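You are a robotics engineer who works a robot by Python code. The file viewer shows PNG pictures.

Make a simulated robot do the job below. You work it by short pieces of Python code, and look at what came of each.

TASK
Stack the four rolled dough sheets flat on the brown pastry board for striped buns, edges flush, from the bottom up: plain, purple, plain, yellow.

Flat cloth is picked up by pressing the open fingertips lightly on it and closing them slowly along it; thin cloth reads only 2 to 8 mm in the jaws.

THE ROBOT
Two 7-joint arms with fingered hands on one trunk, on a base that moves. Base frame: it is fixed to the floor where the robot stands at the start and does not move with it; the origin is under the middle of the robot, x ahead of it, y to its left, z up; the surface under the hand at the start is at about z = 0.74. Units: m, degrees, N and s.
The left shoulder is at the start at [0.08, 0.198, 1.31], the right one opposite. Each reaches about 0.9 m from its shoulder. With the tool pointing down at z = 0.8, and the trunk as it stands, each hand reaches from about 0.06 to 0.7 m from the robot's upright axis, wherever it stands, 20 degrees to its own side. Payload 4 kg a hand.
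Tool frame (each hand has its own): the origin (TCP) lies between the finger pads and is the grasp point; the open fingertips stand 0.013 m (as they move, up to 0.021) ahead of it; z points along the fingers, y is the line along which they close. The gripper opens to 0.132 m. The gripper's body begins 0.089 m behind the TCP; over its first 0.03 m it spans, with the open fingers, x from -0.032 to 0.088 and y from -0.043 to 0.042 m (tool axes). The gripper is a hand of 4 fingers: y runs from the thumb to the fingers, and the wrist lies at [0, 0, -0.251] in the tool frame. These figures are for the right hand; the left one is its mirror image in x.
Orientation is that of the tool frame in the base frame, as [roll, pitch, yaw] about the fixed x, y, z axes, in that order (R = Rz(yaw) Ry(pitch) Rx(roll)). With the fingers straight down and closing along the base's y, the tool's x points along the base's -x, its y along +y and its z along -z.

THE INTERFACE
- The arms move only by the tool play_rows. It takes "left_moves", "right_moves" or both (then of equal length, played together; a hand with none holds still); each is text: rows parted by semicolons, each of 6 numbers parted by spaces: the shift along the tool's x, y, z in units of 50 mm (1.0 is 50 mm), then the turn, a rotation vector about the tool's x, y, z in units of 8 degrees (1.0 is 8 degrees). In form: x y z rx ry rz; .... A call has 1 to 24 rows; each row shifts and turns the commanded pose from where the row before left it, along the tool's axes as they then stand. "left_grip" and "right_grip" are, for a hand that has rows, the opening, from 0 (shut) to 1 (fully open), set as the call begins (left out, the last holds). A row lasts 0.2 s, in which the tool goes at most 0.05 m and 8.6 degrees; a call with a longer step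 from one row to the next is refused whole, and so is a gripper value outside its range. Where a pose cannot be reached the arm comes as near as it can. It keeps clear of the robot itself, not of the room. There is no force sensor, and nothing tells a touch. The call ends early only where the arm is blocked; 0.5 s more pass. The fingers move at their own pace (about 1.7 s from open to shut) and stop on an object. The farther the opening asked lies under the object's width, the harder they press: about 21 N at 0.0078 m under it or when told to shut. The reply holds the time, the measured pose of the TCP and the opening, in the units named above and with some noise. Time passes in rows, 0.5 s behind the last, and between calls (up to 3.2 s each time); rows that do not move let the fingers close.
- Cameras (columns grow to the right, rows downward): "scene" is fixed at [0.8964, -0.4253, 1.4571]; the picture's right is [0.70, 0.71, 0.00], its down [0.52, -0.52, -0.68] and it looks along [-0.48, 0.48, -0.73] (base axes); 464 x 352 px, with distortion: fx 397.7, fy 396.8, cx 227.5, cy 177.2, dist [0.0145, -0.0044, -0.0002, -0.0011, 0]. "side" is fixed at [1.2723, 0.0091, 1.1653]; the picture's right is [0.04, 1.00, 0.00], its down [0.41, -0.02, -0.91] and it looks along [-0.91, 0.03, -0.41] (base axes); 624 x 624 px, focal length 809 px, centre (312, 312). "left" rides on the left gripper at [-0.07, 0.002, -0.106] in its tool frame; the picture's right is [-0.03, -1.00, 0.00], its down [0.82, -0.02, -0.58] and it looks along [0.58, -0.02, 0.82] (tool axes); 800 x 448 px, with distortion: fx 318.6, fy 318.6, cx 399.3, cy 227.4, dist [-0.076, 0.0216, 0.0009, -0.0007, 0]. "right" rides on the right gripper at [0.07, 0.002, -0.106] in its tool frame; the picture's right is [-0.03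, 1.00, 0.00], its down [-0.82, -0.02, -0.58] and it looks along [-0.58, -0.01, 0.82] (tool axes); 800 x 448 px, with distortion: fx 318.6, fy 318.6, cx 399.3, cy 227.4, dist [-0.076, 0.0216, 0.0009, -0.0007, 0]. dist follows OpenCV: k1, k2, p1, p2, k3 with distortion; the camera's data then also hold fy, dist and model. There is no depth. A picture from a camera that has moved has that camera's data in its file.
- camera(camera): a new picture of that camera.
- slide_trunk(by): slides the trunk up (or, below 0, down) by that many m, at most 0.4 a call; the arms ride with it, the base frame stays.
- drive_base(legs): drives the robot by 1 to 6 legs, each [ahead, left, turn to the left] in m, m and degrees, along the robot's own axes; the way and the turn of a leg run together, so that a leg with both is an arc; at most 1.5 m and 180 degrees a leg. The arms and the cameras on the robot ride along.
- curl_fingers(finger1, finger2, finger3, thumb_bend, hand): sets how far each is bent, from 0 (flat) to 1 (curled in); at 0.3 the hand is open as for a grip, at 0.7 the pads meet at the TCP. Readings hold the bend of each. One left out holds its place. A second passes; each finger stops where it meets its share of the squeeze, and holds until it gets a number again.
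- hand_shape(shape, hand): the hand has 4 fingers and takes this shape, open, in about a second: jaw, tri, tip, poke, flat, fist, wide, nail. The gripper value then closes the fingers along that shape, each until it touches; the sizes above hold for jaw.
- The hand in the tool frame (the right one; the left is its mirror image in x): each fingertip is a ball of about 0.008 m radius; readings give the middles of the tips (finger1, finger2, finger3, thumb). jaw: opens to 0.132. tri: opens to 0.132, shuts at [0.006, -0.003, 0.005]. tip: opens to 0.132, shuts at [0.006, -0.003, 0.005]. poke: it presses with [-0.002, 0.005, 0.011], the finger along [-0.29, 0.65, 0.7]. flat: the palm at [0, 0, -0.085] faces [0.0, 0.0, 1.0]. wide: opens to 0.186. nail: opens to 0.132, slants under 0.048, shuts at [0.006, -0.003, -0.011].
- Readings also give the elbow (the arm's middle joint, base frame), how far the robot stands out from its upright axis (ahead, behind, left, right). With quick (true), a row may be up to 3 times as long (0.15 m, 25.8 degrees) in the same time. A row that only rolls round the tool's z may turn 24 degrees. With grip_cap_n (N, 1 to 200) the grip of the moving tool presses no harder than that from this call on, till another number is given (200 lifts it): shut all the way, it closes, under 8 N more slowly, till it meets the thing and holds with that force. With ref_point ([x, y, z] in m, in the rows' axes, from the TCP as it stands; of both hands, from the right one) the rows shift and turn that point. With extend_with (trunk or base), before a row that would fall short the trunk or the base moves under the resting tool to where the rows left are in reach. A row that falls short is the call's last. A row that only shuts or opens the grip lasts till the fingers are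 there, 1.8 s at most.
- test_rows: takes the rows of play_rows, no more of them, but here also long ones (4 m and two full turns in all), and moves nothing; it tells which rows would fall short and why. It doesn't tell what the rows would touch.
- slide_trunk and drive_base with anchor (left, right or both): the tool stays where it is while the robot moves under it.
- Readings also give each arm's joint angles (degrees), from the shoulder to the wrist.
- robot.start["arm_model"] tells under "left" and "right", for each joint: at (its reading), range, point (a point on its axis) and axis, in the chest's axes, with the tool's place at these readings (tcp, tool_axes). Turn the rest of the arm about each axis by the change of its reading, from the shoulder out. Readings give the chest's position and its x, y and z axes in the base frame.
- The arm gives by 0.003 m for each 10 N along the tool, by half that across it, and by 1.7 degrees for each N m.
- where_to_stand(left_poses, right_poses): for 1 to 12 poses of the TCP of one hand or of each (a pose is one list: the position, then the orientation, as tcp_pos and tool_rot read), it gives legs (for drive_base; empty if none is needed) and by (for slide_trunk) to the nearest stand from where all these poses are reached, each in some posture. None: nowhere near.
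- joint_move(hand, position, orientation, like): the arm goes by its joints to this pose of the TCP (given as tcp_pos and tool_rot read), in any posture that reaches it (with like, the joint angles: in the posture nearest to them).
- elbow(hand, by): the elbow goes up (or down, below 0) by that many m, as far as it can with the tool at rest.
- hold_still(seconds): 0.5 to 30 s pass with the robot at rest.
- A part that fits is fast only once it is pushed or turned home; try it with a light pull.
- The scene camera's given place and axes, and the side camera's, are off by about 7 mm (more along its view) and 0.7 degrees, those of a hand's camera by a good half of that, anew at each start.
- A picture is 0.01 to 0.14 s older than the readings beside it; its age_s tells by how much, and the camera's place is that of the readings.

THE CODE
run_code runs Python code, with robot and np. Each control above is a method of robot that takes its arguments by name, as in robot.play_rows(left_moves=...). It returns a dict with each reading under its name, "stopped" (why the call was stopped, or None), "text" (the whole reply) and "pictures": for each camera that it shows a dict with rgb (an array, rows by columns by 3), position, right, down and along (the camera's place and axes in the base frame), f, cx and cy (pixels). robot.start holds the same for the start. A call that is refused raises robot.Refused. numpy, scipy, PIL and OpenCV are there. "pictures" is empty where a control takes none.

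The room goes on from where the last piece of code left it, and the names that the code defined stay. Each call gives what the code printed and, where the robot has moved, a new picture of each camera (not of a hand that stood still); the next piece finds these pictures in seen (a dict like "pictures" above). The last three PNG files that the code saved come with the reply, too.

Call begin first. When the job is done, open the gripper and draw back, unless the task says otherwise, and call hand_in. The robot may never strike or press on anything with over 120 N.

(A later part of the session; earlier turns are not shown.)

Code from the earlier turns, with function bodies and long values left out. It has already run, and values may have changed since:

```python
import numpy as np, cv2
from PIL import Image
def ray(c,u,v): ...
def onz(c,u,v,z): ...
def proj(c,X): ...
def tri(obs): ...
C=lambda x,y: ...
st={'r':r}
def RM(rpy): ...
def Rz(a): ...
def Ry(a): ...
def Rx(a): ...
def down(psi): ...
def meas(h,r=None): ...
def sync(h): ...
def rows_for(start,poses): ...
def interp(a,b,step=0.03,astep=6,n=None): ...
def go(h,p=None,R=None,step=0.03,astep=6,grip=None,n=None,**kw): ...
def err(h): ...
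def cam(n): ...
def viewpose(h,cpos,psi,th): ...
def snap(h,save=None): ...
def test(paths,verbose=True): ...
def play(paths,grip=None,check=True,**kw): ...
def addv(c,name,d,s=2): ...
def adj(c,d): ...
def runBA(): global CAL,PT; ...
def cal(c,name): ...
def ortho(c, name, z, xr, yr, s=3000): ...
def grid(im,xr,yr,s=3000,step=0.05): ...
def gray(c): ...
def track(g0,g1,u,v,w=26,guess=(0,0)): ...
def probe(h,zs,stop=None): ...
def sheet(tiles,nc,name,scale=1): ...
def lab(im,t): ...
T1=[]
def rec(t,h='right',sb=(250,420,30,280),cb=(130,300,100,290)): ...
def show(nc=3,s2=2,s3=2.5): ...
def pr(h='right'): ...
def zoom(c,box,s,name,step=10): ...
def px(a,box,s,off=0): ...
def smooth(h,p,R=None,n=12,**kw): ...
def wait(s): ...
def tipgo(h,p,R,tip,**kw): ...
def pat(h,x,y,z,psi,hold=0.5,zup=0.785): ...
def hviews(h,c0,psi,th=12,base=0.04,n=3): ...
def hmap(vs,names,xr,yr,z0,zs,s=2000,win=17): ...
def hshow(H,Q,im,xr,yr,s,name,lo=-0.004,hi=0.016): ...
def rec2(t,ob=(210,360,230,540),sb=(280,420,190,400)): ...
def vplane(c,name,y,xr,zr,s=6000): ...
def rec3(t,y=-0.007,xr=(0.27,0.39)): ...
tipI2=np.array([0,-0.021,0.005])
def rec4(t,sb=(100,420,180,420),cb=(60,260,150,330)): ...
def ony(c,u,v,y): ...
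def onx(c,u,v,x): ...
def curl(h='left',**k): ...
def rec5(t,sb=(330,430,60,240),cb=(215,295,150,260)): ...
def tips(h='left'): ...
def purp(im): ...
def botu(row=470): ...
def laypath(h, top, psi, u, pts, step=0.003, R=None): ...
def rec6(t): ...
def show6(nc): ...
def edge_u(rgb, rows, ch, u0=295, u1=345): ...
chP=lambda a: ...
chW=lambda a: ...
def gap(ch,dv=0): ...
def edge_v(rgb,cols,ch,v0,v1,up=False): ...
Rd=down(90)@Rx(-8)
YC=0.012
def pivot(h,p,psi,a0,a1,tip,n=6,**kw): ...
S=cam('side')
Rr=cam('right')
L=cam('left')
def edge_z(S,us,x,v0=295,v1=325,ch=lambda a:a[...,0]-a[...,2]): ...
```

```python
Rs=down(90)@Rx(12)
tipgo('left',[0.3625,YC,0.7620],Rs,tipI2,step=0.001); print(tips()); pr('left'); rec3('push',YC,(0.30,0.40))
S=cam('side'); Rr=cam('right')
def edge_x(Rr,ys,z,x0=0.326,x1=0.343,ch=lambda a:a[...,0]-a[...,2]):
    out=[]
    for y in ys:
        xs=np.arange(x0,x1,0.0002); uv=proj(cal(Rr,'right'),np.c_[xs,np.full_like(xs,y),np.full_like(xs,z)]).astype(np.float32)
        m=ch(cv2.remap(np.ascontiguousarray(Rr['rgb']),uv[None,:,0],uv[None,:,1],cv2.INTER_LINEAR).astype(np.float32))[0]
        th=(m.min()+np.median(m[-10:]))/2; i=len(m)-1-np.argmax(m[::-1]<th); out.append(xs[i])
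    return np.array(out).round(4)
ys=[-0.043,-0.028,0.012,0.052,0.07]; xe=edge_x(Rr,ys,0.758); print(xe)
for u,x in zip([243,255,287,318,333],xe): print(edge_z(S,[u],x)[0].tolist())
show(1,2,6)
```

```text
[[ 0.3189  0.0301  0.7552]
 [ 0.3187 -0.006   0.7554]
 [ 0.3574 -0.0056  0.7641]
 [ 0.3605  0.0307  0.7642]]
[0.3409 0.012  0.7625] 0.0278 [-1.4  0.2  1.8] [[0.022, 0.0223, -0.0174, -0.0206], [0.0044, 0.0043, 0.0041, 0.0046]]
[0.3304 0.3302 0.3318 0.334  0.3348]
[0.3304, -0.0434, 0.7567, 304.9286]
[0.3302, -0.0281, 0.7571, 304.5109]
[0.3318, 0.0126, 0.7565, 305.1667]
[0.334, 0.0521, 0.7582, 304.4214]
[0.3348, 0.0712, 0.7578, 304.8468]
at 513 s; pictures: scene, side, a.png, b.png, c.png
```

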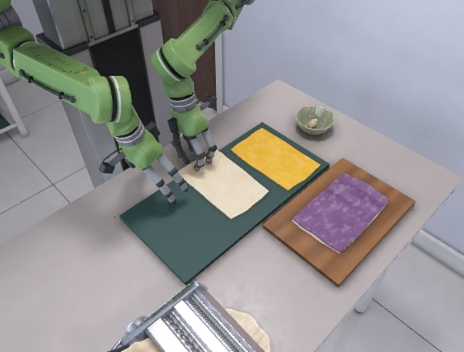

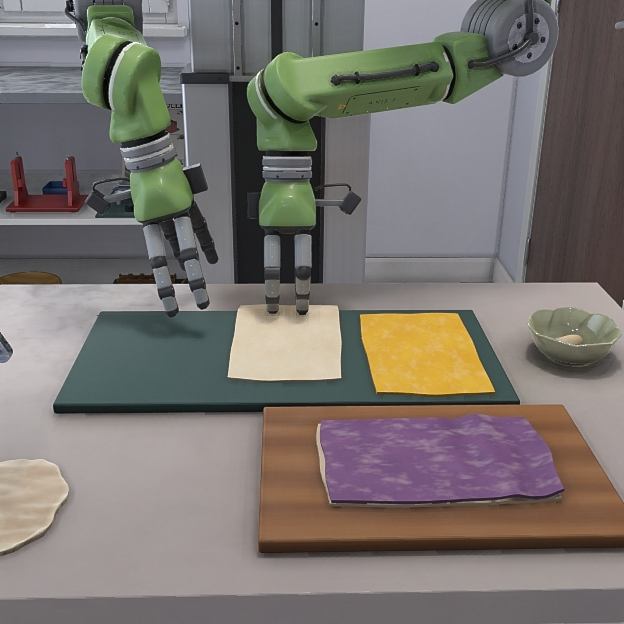

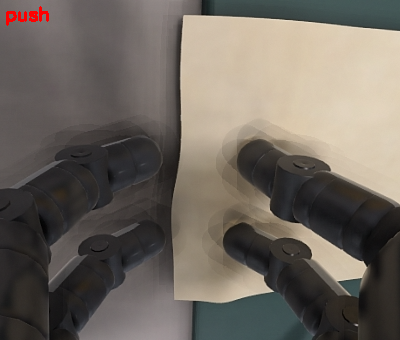

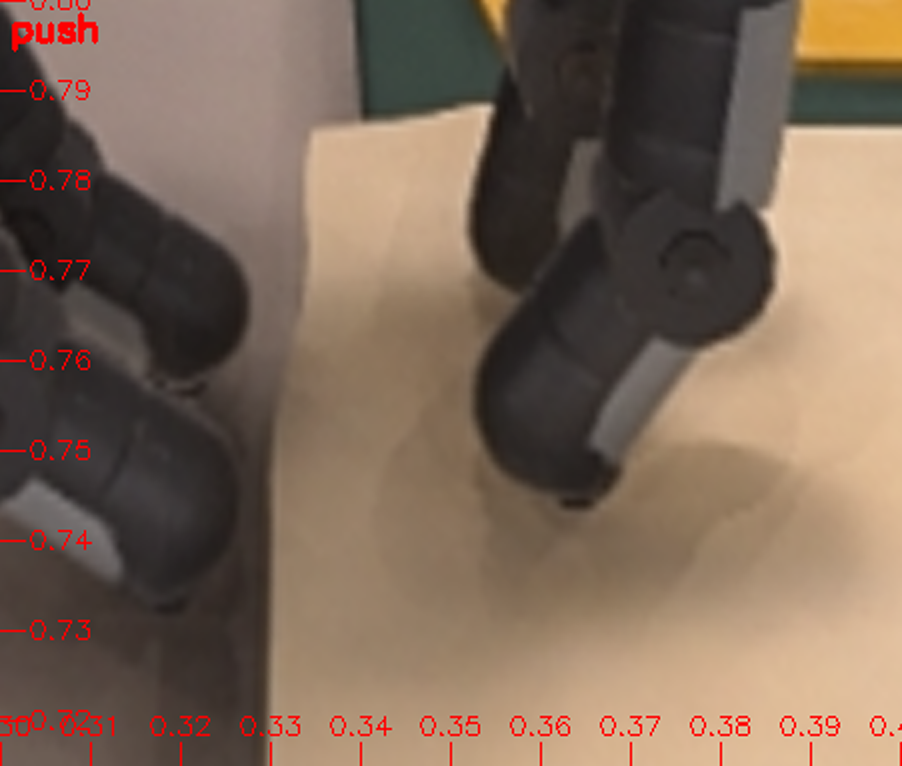

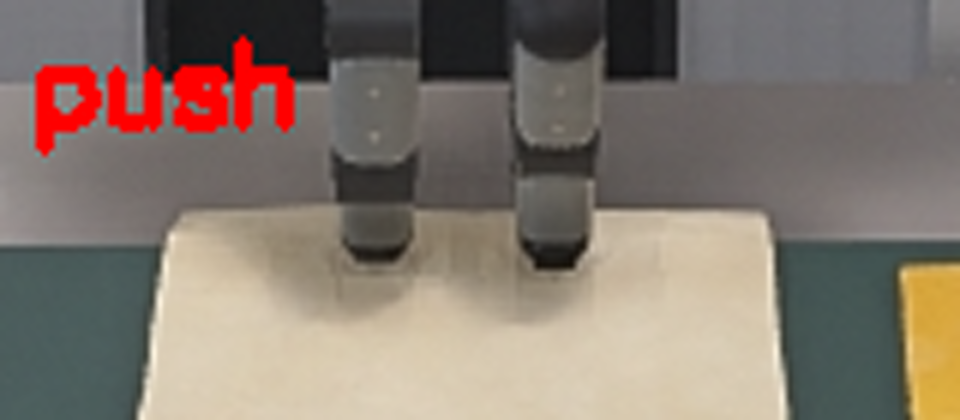

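```python
def edge_state(ys,us,ch=lambda a:a[...,0]-a[...,2],x0=0.326,x1=0.343):
    S=cam('side'); Rr=cam('right'); xe=edge_x(Rr,ys,0.758,x0,x1,ch)
    ze=[edge_z(S,[u],x,ch=ch)[0][2] for u,x in zip(us,xe)]
    print('x',xe.tolist(),'z',[float(z) for z in ze])
us=[243,255,287,318,333]
for x,z in [(0.365,0.7625),(0.3675,0.7630)]:
    tipgo('left',[x,YC,z],down(90)@Rx(13.5),tipI2,step=0.001); print(tips().tolist()); pr('left'); rec3(x,YC,(0.30,0.40)); edge_state(ys,us,x0=0.33,x1=0.345)
show(2,2,5)
```

```text
[[0.3214, 0.0298, 0.7543], [0.3211, -0.0063, 0.7545], [0.3592, -0.0063, 0.7638], [0.3629, 0.0302, 0.764]]
[0.3434 0.012  0.7625] 0.0279 [-1.6 -0.2  1.3] [[0.022, 0.0223, -0.0169, -0.0206], [0.0044, 0.0043, 0.0041, 0.0046]]
x [0.3306, 0.3304, 0.332, 0.3336, 0.3344] z [0.7564, 0.7571, 0.7557, 0.758, 0.7575]
[[0.324, 0.0304, 0.7546], [0.3237, -0.0057, 0.7547], [0.363, -0.0061, 0.7644], [0.3655, 0.0308, 0.7642]]
[0.3459 0.012  0.763 ] 0.028 [-1.5  0.4  1. ] [[0.022, 0.0223, -0.0182, -0.0206], [0.0044, 0.0043, 0.004, 0.0046]]
x [0.333, 0.3332, 0.3342, 0.3356, 0.336] z [0.7567, 0.7572, 0.7564, 0.7587, 0.7584]
at 515 s; pictures: scene, left, side, a.png, b.png, c.png
```

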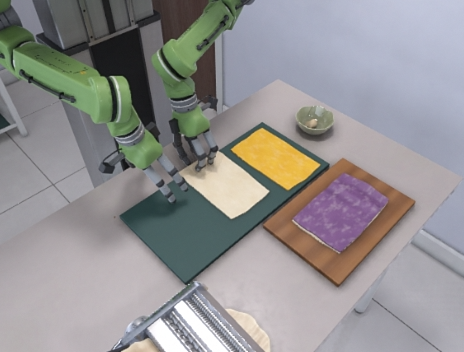

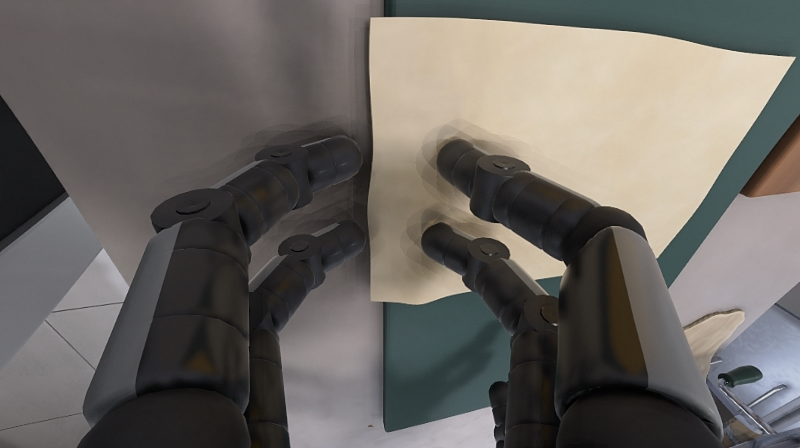

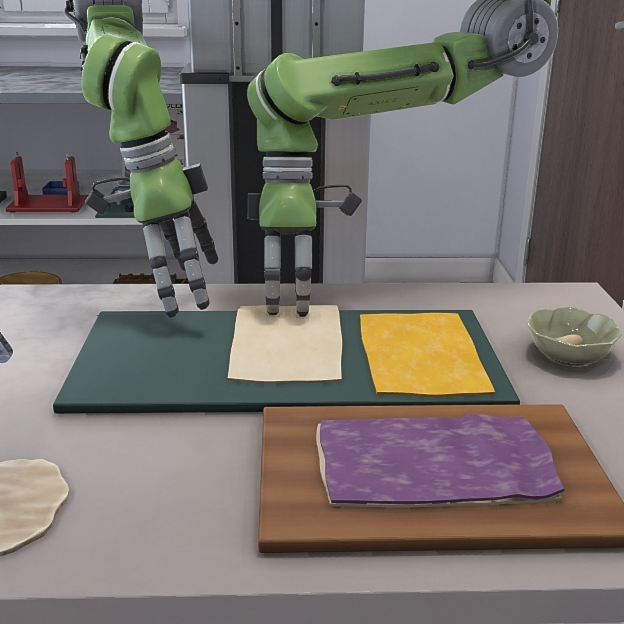

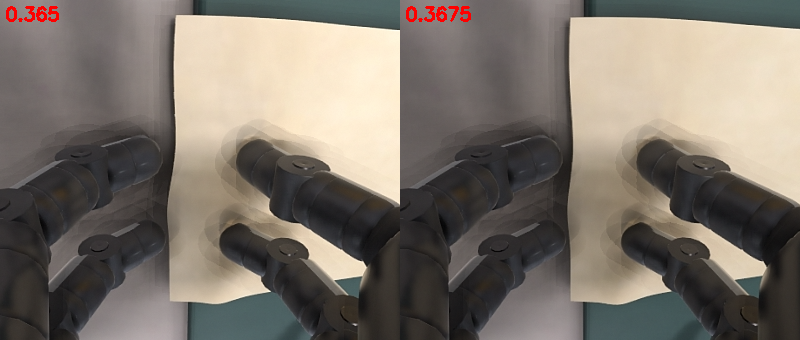

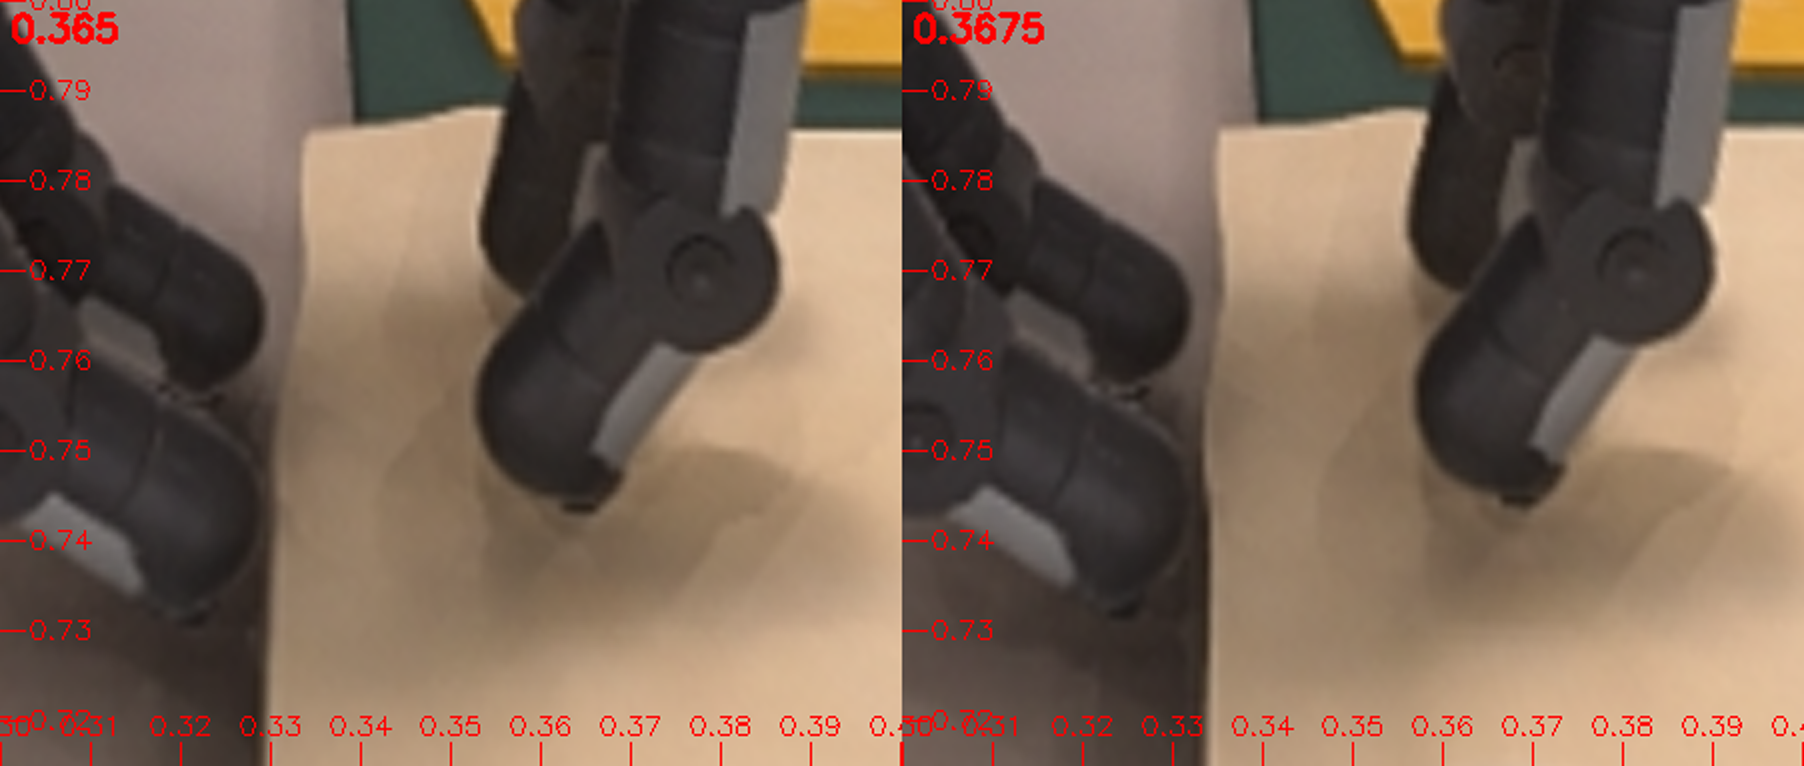

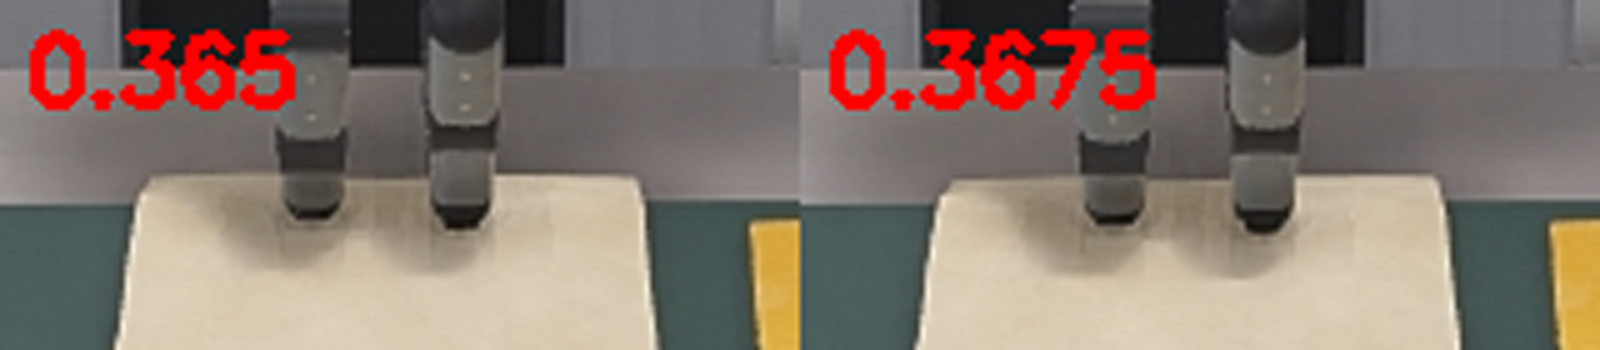

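```python
tipgo('left',[0.3675,YC,0.7628],down(90)@Rx(15.5),tipI2,step=0.001,astep=1); print(tips().tolist()); pr('left')
for b in (0.64,0.66):
    curl(finger1=b,finger2=b); print(b,st['r']['left_bend'],tips().tolist()); rec3(b,YC,(0.30,0.40)); edge_state(ys,us,x0=0.33,x1=0.35)
show(2,2,5)
```

```text
[[0.3258, 0.0299, 0.7521], [0.3256, -0.0062, 0.7522], [0.3645, -0.0065, 0.7633], [0.3669, 0.0304, 0.7633]]
[0.3459 0.012  0.762 ] 0.028 [-0.  -0.   0.3] [[0.022, 0.0223, -0.0182, -0.0206], [0.0044, 0.0043, 0.004, 0.0046]]
0.64 [0.64, 0.63, 0.64, 0.61] [[0.329, 0.0301, 0.7532], [0.3287, -0.0054, 0.7512], [0.3642, -0.0065, 0.7633], [0.3666, 0.0304, 0.7633]]
x [0.3348, 0.3354, 0.3358, 0.3368, 0.337] z [0.7578, 0.7582, 0.7574, 0.7588, 0.7585]
0.66 [0.65, 0.66, 0.64, 0.61] [[0.3317, 0.0303, 0.7526], [0.3335, -0.0063, 0.7529], [0.3642, -0.0065, 0.7633], [0.3666, 0.0304, 0.7633]]
x [0.3348, 0.3354, 0.337, 0.3378, 0.3378] z [0.7583, 0.7592, 0.7595, 0.7588, 0.7585]
at 517 s; pictures: scene, left, side, a.png, b.png, c.png
```

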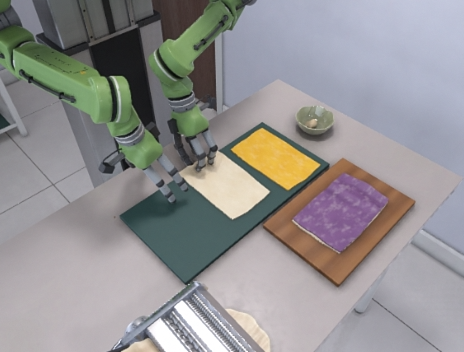

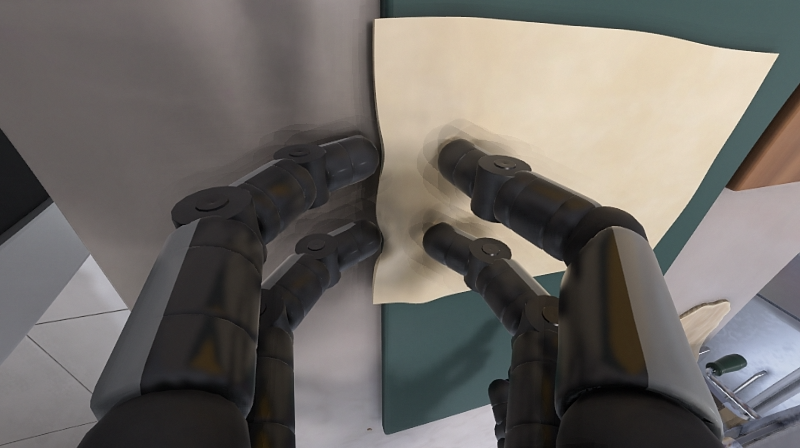

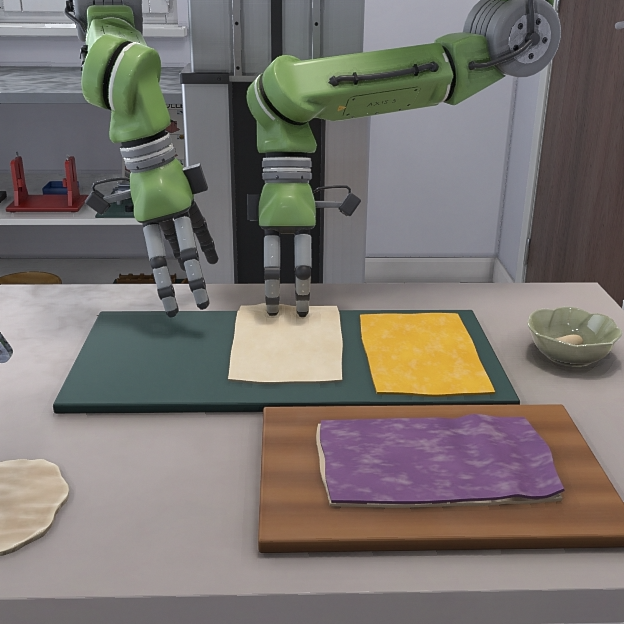

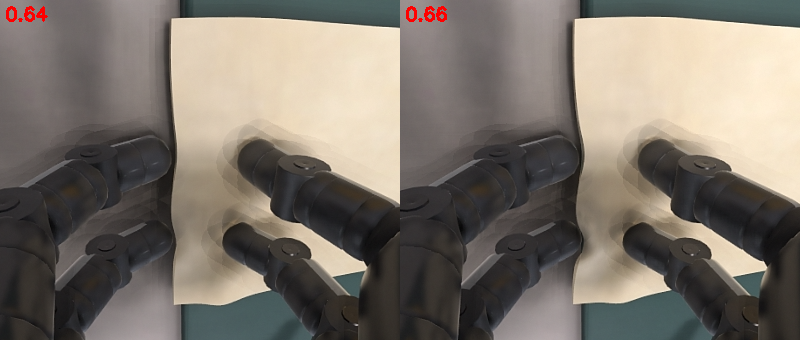

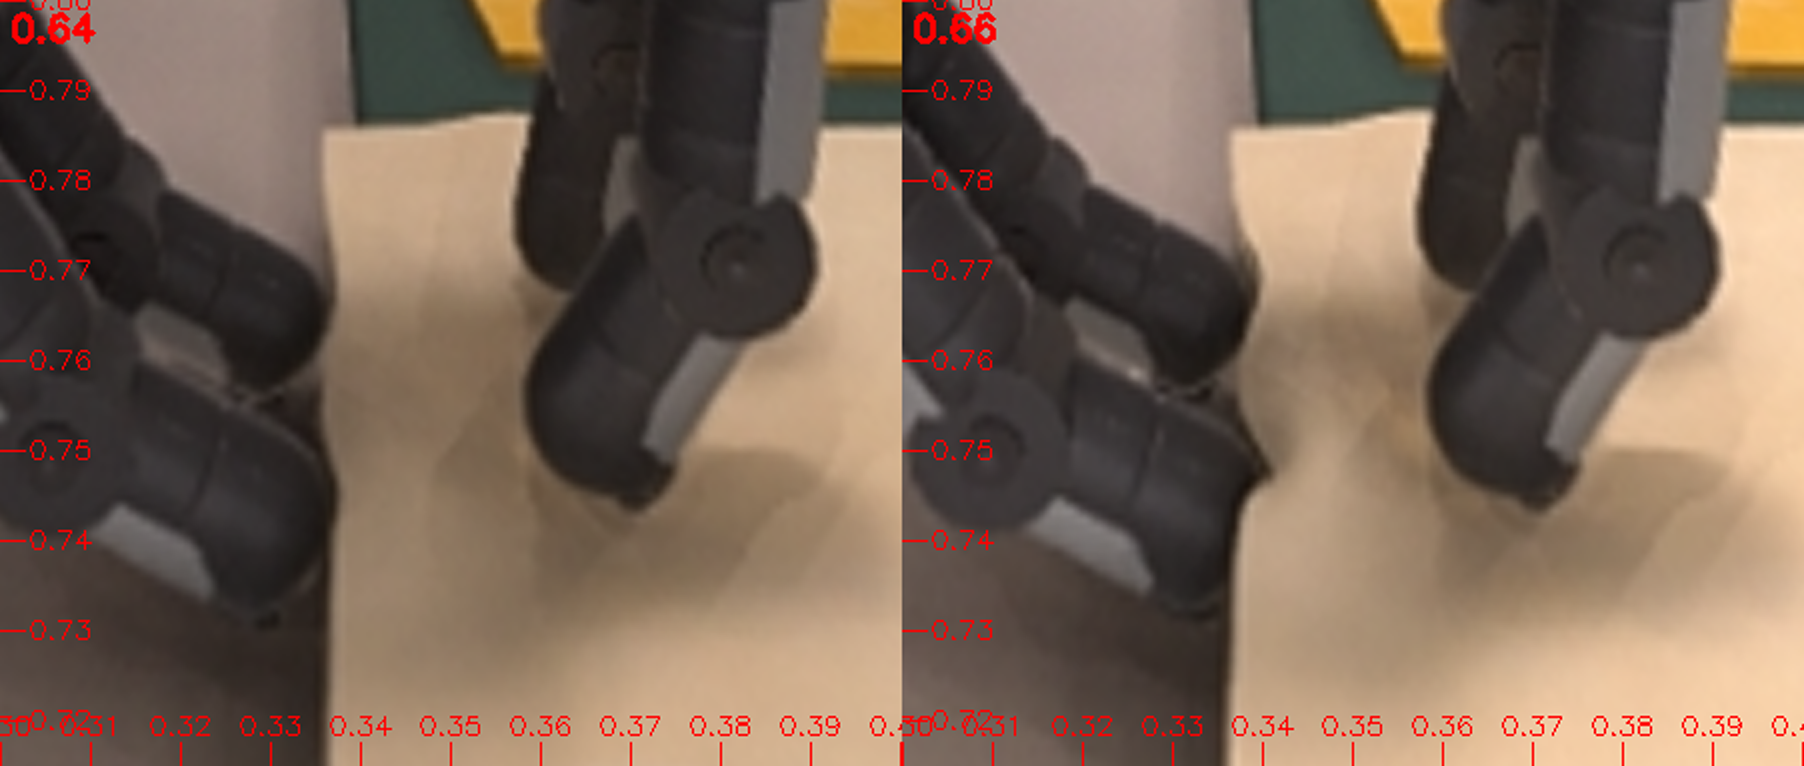

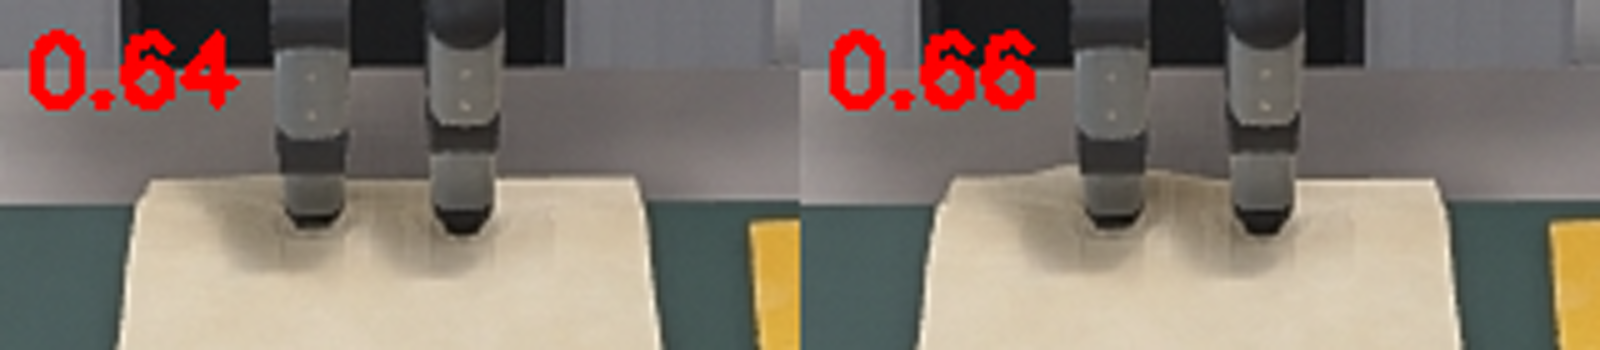

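```python
L=cam('left'); Rr=cam('right'); Sc=cam('scene')
a=zoom(L,(330,110,470,310),5,None); b=zoom(Rr,(350,215,450,325),9,None)[::-1,::-1]
g=lambda im:(255*(im/255.)**0.6).astype(np.uint8)
Image.fromarray(g(a)).save('a.png'); Image.fromarray(g(np.ascontiguousarray(b))).save('b.png'); print(st['r']['left_fingertips'])
```

```text
[[-0.0183, 0.0159, 0.0056], [0.0183, 0.0142, 0.0058], [0.0185, -0.0182, 0.004], [-0.0184, -0.0206, 0.0046]]
at 517 s; pictures: a.png, b.png
```

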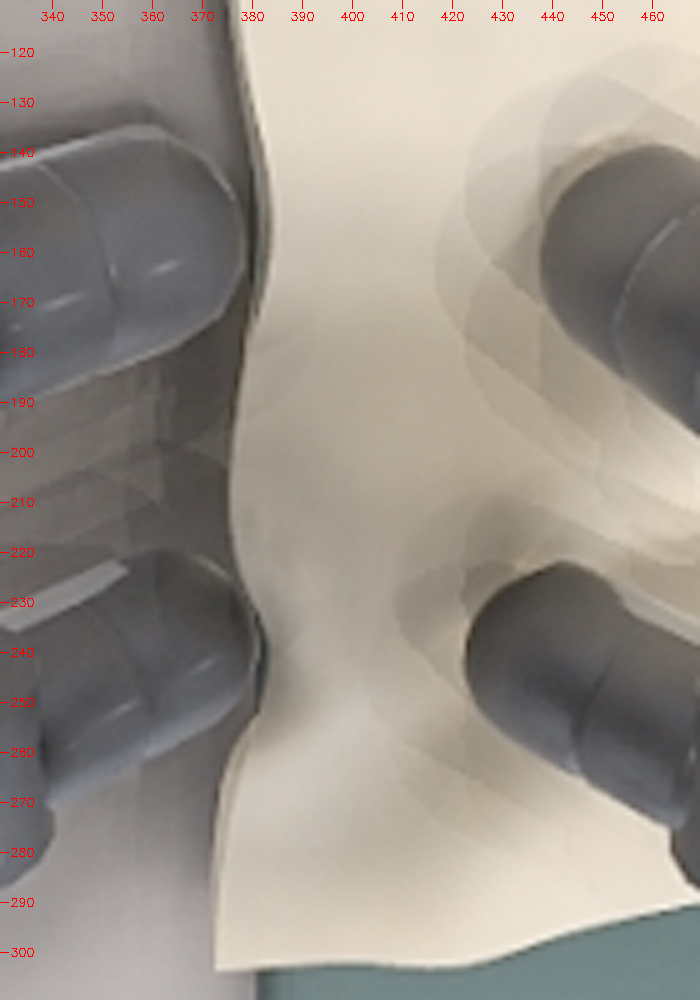

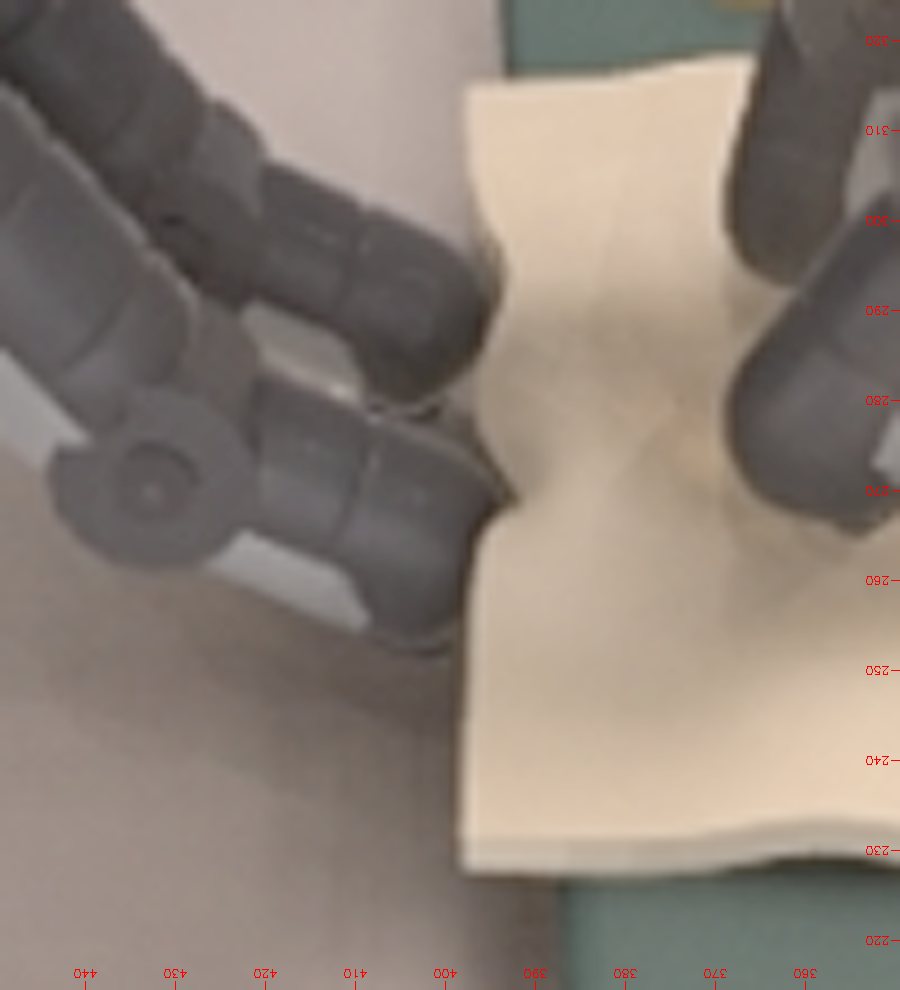

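```python
PV=[0.3675,YC,0.7628]
pivot('left',PV,90,15.5,10,tipI2,n=3); print(tips().tolist()); rec3('t10',YC,(0.31,0.39))
curl(finger1=0.68); print(st['r']['left_bend'],tips().tolist()); rec3('f1',YC,(0.31,0.39))
pivot('left',PV,90,10,4,tipI2,n=3); print(tips().tolist()); rec3('t4',YC,(0.31,0.39))
T1[:]=[cv2.resize(t[100:330,130:300],None,fx=3,fy=3,interpolation=cv2.INTER_CUBIC) for t in T1]
show(3,1.7,4)
```

```text
[[0.3309, 0.0301, 0.7557], [0.3327, -0.0065, 0.7559], [0.3651, -0.0058, 0.7634], [0.3683, 0.0303, 0.7628]]
[0.67, 0.66, 0.63, 0.61] [[0.3344, 0.0292, 0.756], [0.3324, -0.0065, 0.756], [0.3648, -0.0057, 0.7635], [0.3679, 0.0304, 0.7629]]
[[0.335, 0.0289, 0.7595], [0.3331, -0.0068, 0.7597], [0.3661, -0.0059, 0.7638], [0.369, 0.0302, 0.7628]]
at 520 s; pictures: scene, left, side, a.png, b.png, c.png
```

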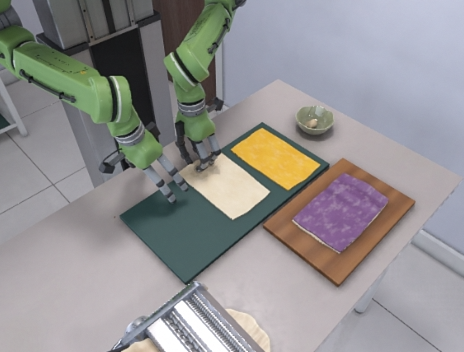

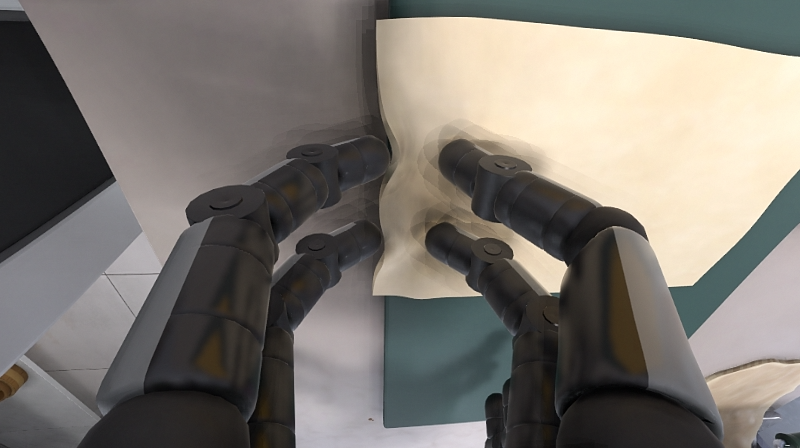

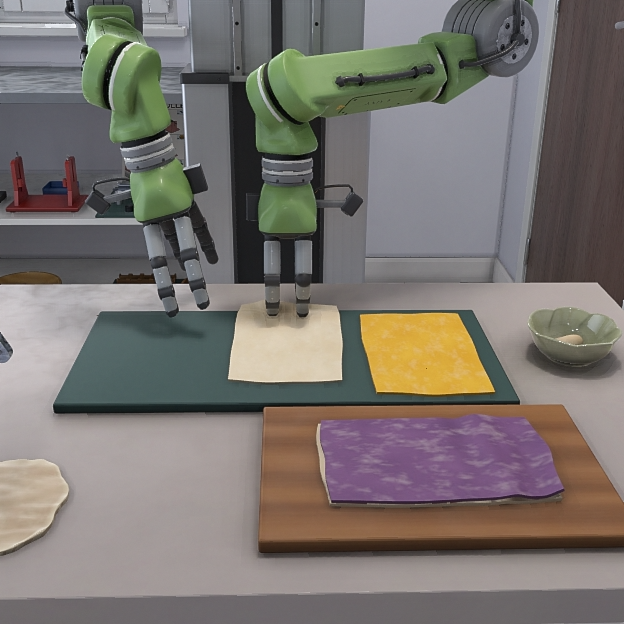

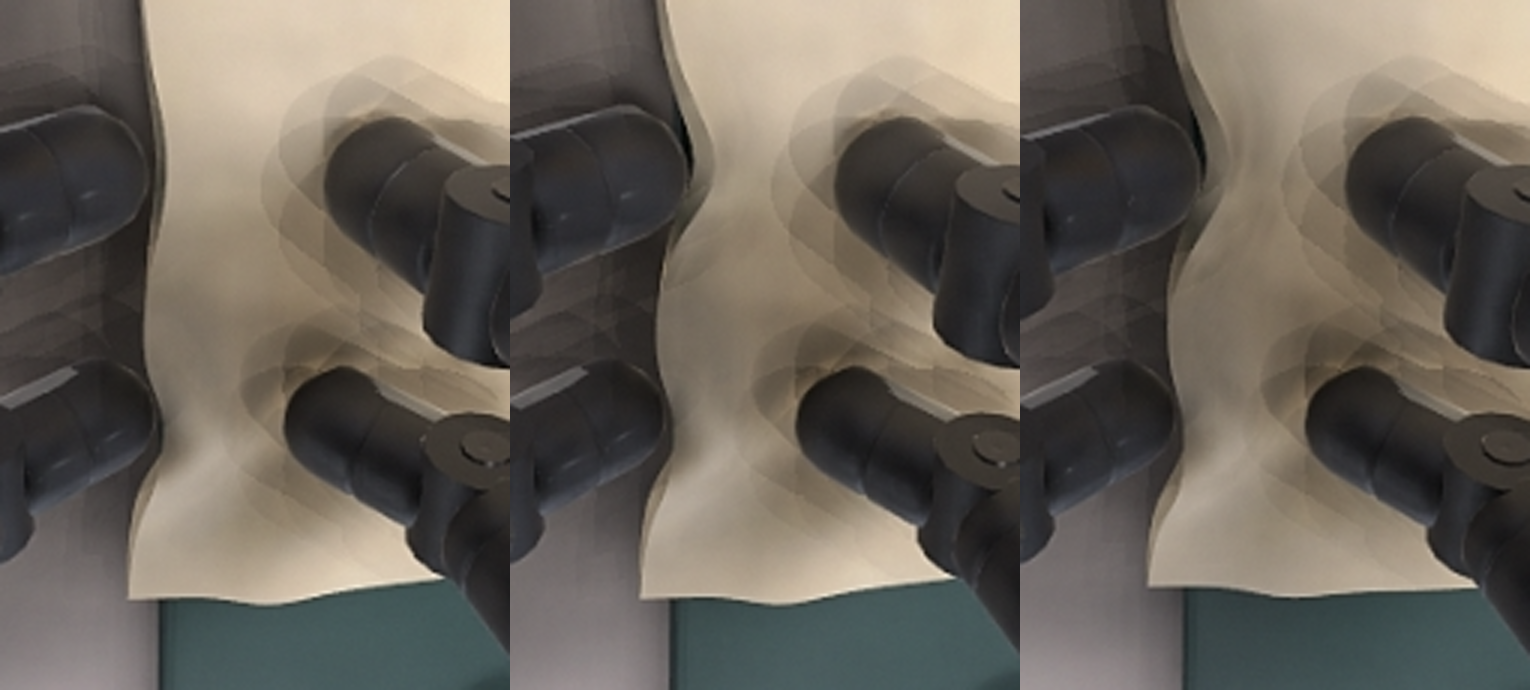

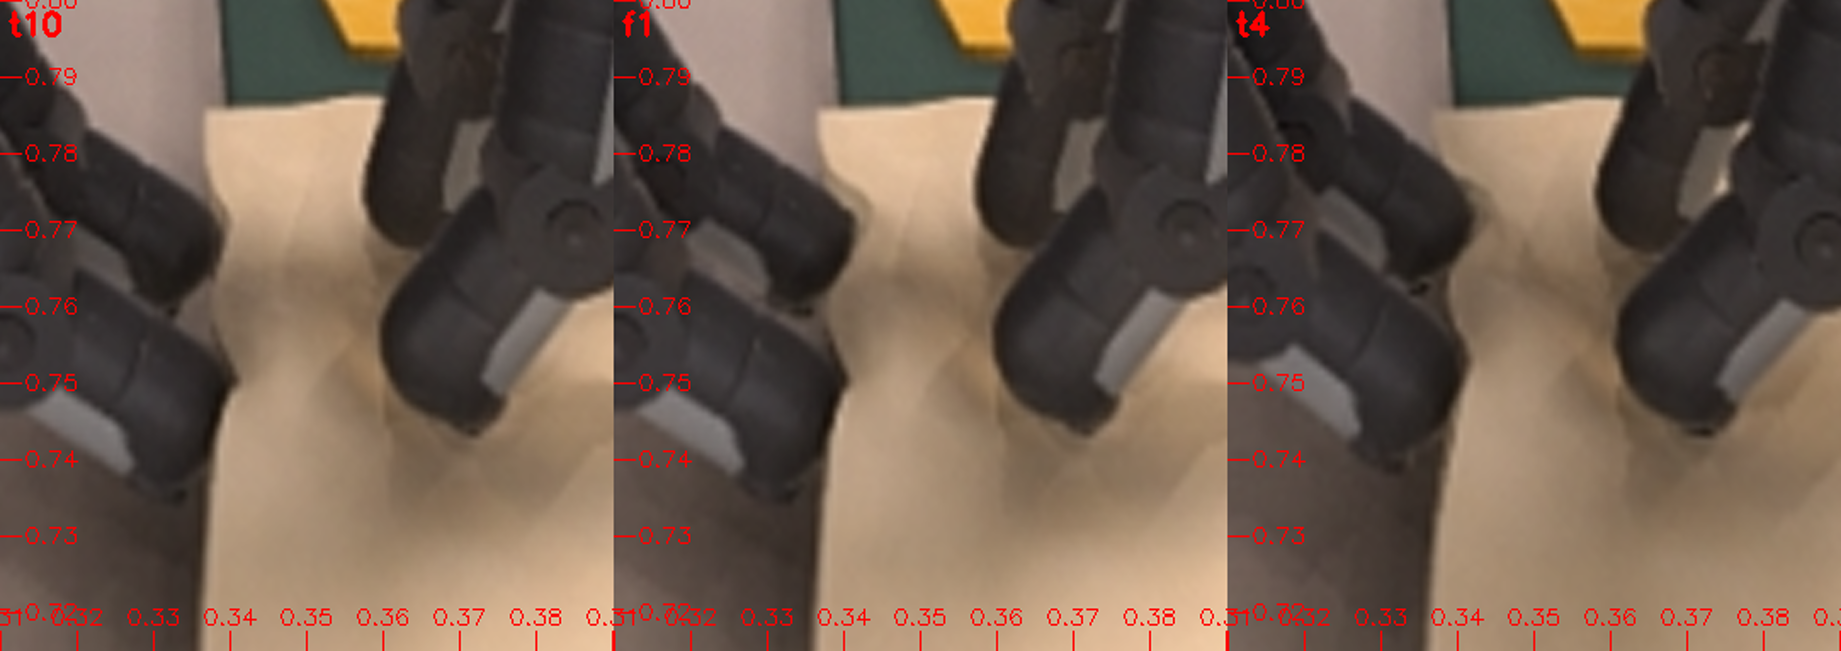

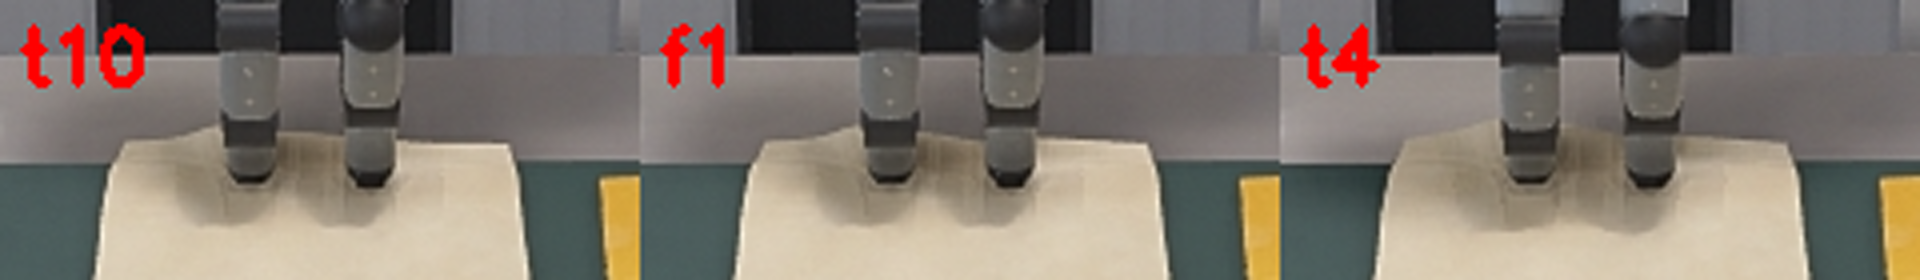

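```python
curl(finger2=0.68); print(st['r']['left_bend'],tips().tolist()); rec3('f2',YC,(0.31,0.39))
curl(finger1=0.63); print(st['r']['left_bend'],tips().tolist()); rec3('f1 open',YC,(0.31,0.39))
def showz(nc=3,s2=1.7):
    T1[:]=[cv2.resize(t[100:330,130:300],None,fx=3,fy=3,interpolation=cv2.INTER_CUBIC) for t in T1]; show(nc,s2,4)
showz(2,2.2)
```

```text
[0.68, 0.68, 0.63, 0.61] [[0.3349, 0.0289, 0.7594], [0.3353, -0.0071, 0.7601], [0.366, -0.0059, 0.7636], [0.3689, 0.0302, 0.7627]]
[0.64, 0.68, 0.63, 0.61] [[0.3292, 0.0294, 0.7599], [0.3353, -0.0072, 0.7601], [0.366, -0.006, 0.7636], [0.3689, 0.0301, 0.7627]]
at 522 s; pictures: scene, left, side, a.png, b.png, c.png
```

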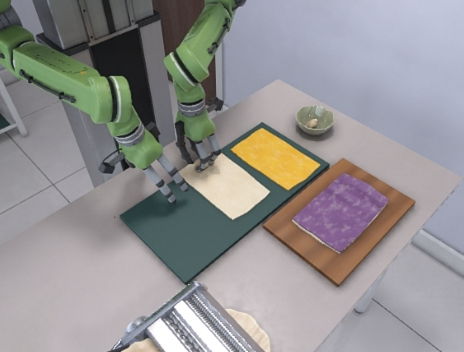

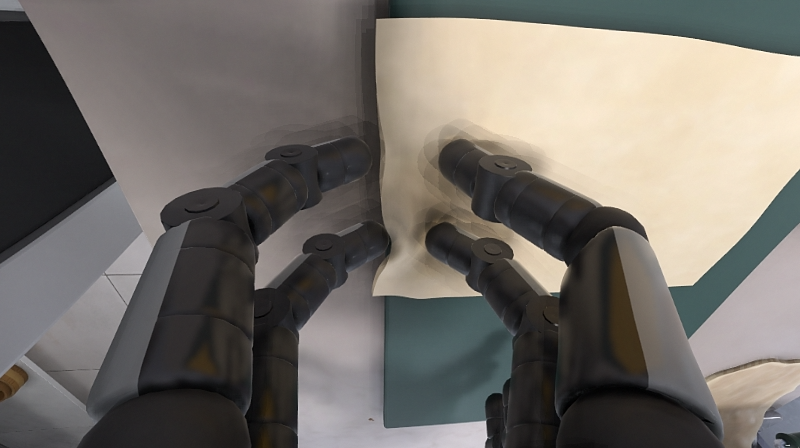

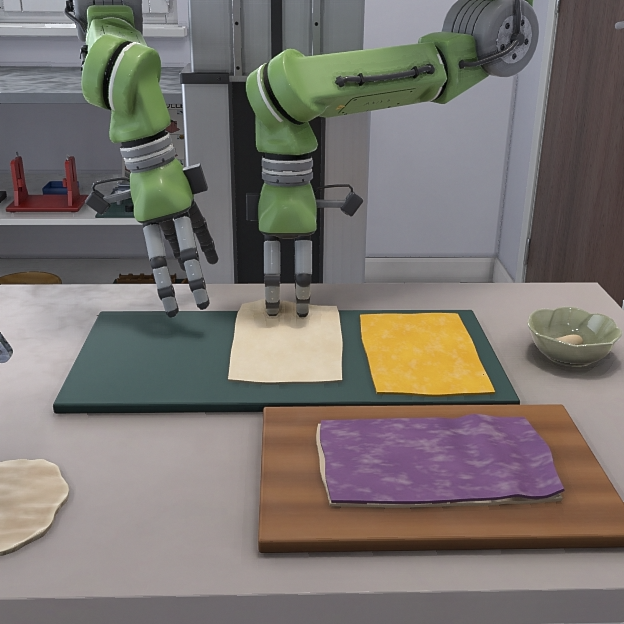

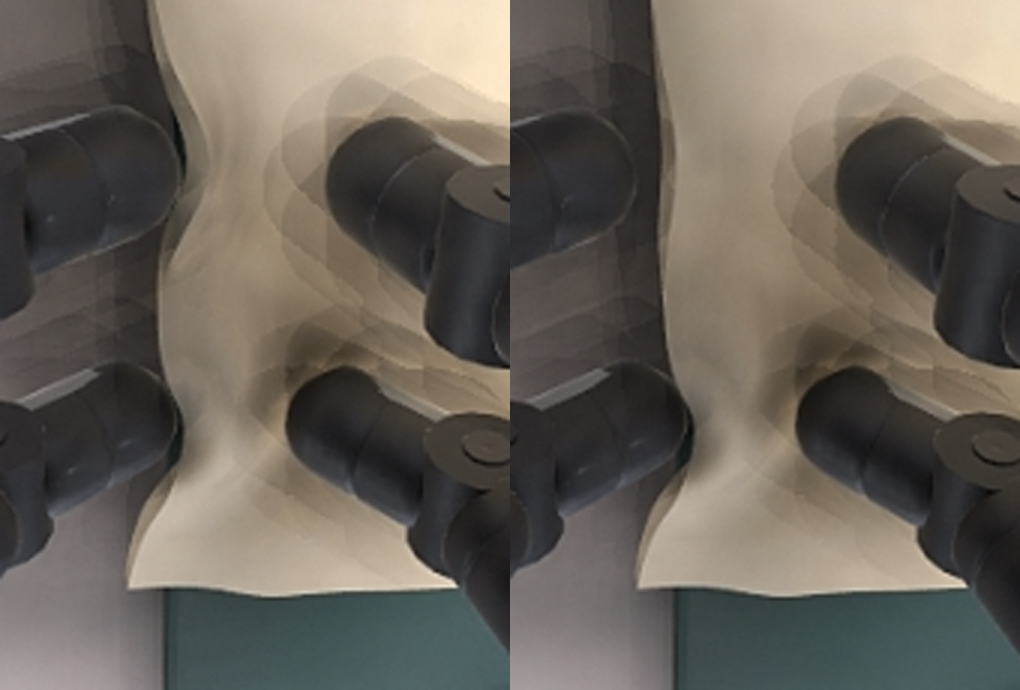

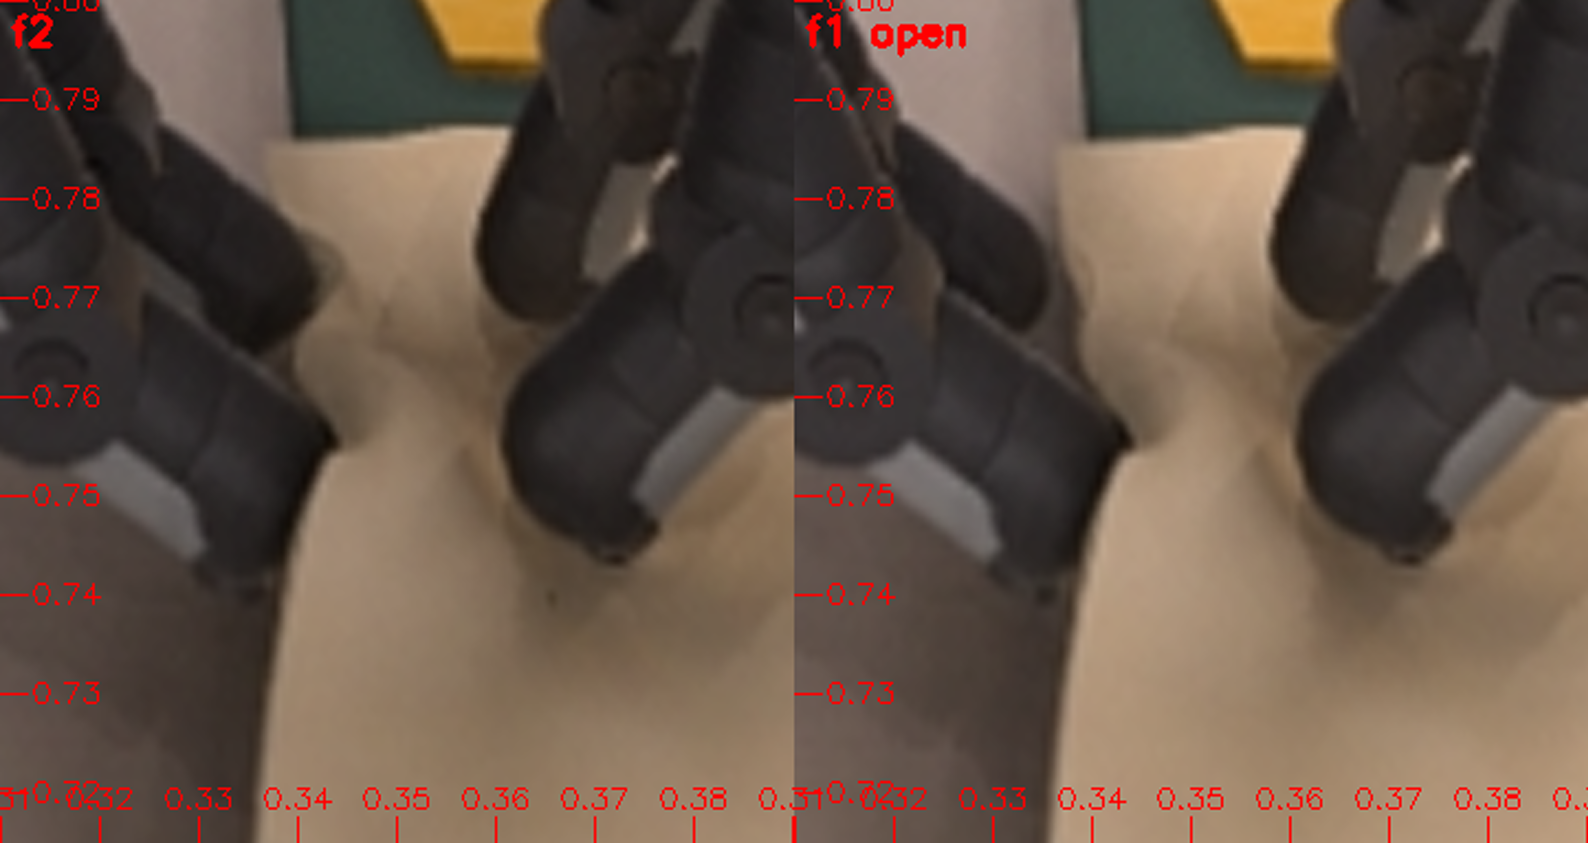

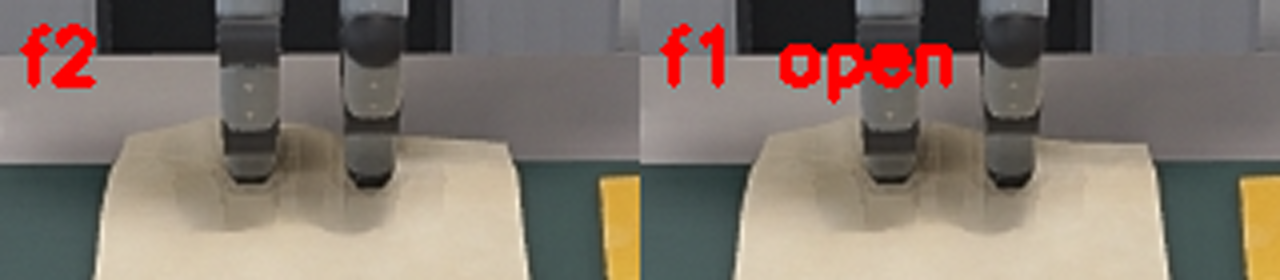

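```python
curl(finger1=0.675); print(st['r']['left_bend'],tips().tolist())
pivot('left',PV,90,4,-5,tipI2,n=4); print(tips().tolist()); rec3('t-5',YC,(0.31,0.39)); edge_state(ys,us,x0=0.33,x1=0.35)
showz(1,2.2)
```

```text
[0.66, 0.68, 0.63, 0.61] [[0.3329, 0.0297, 0.7602], [0.3353, -0.0072, 0.7601], [0.366, -0.006, 0.7636], [0.3689, 0.0301, 0.7627]]
[[0.3323, 0.0295, 0.7655], [0.3346, -0.0074, 0.7651], [0.366, -0.0066, 0.7625], [0.3683, 0.0299, 0.7625]]
x [0.3462, 0.337, 0.3448, 0.342, 0.3408] z [0.7713, 0.7693, 0.7708, 0.7616, 0.759]
at 524 s; pictures: scene, left, side, a.png, b.png, c.png
```

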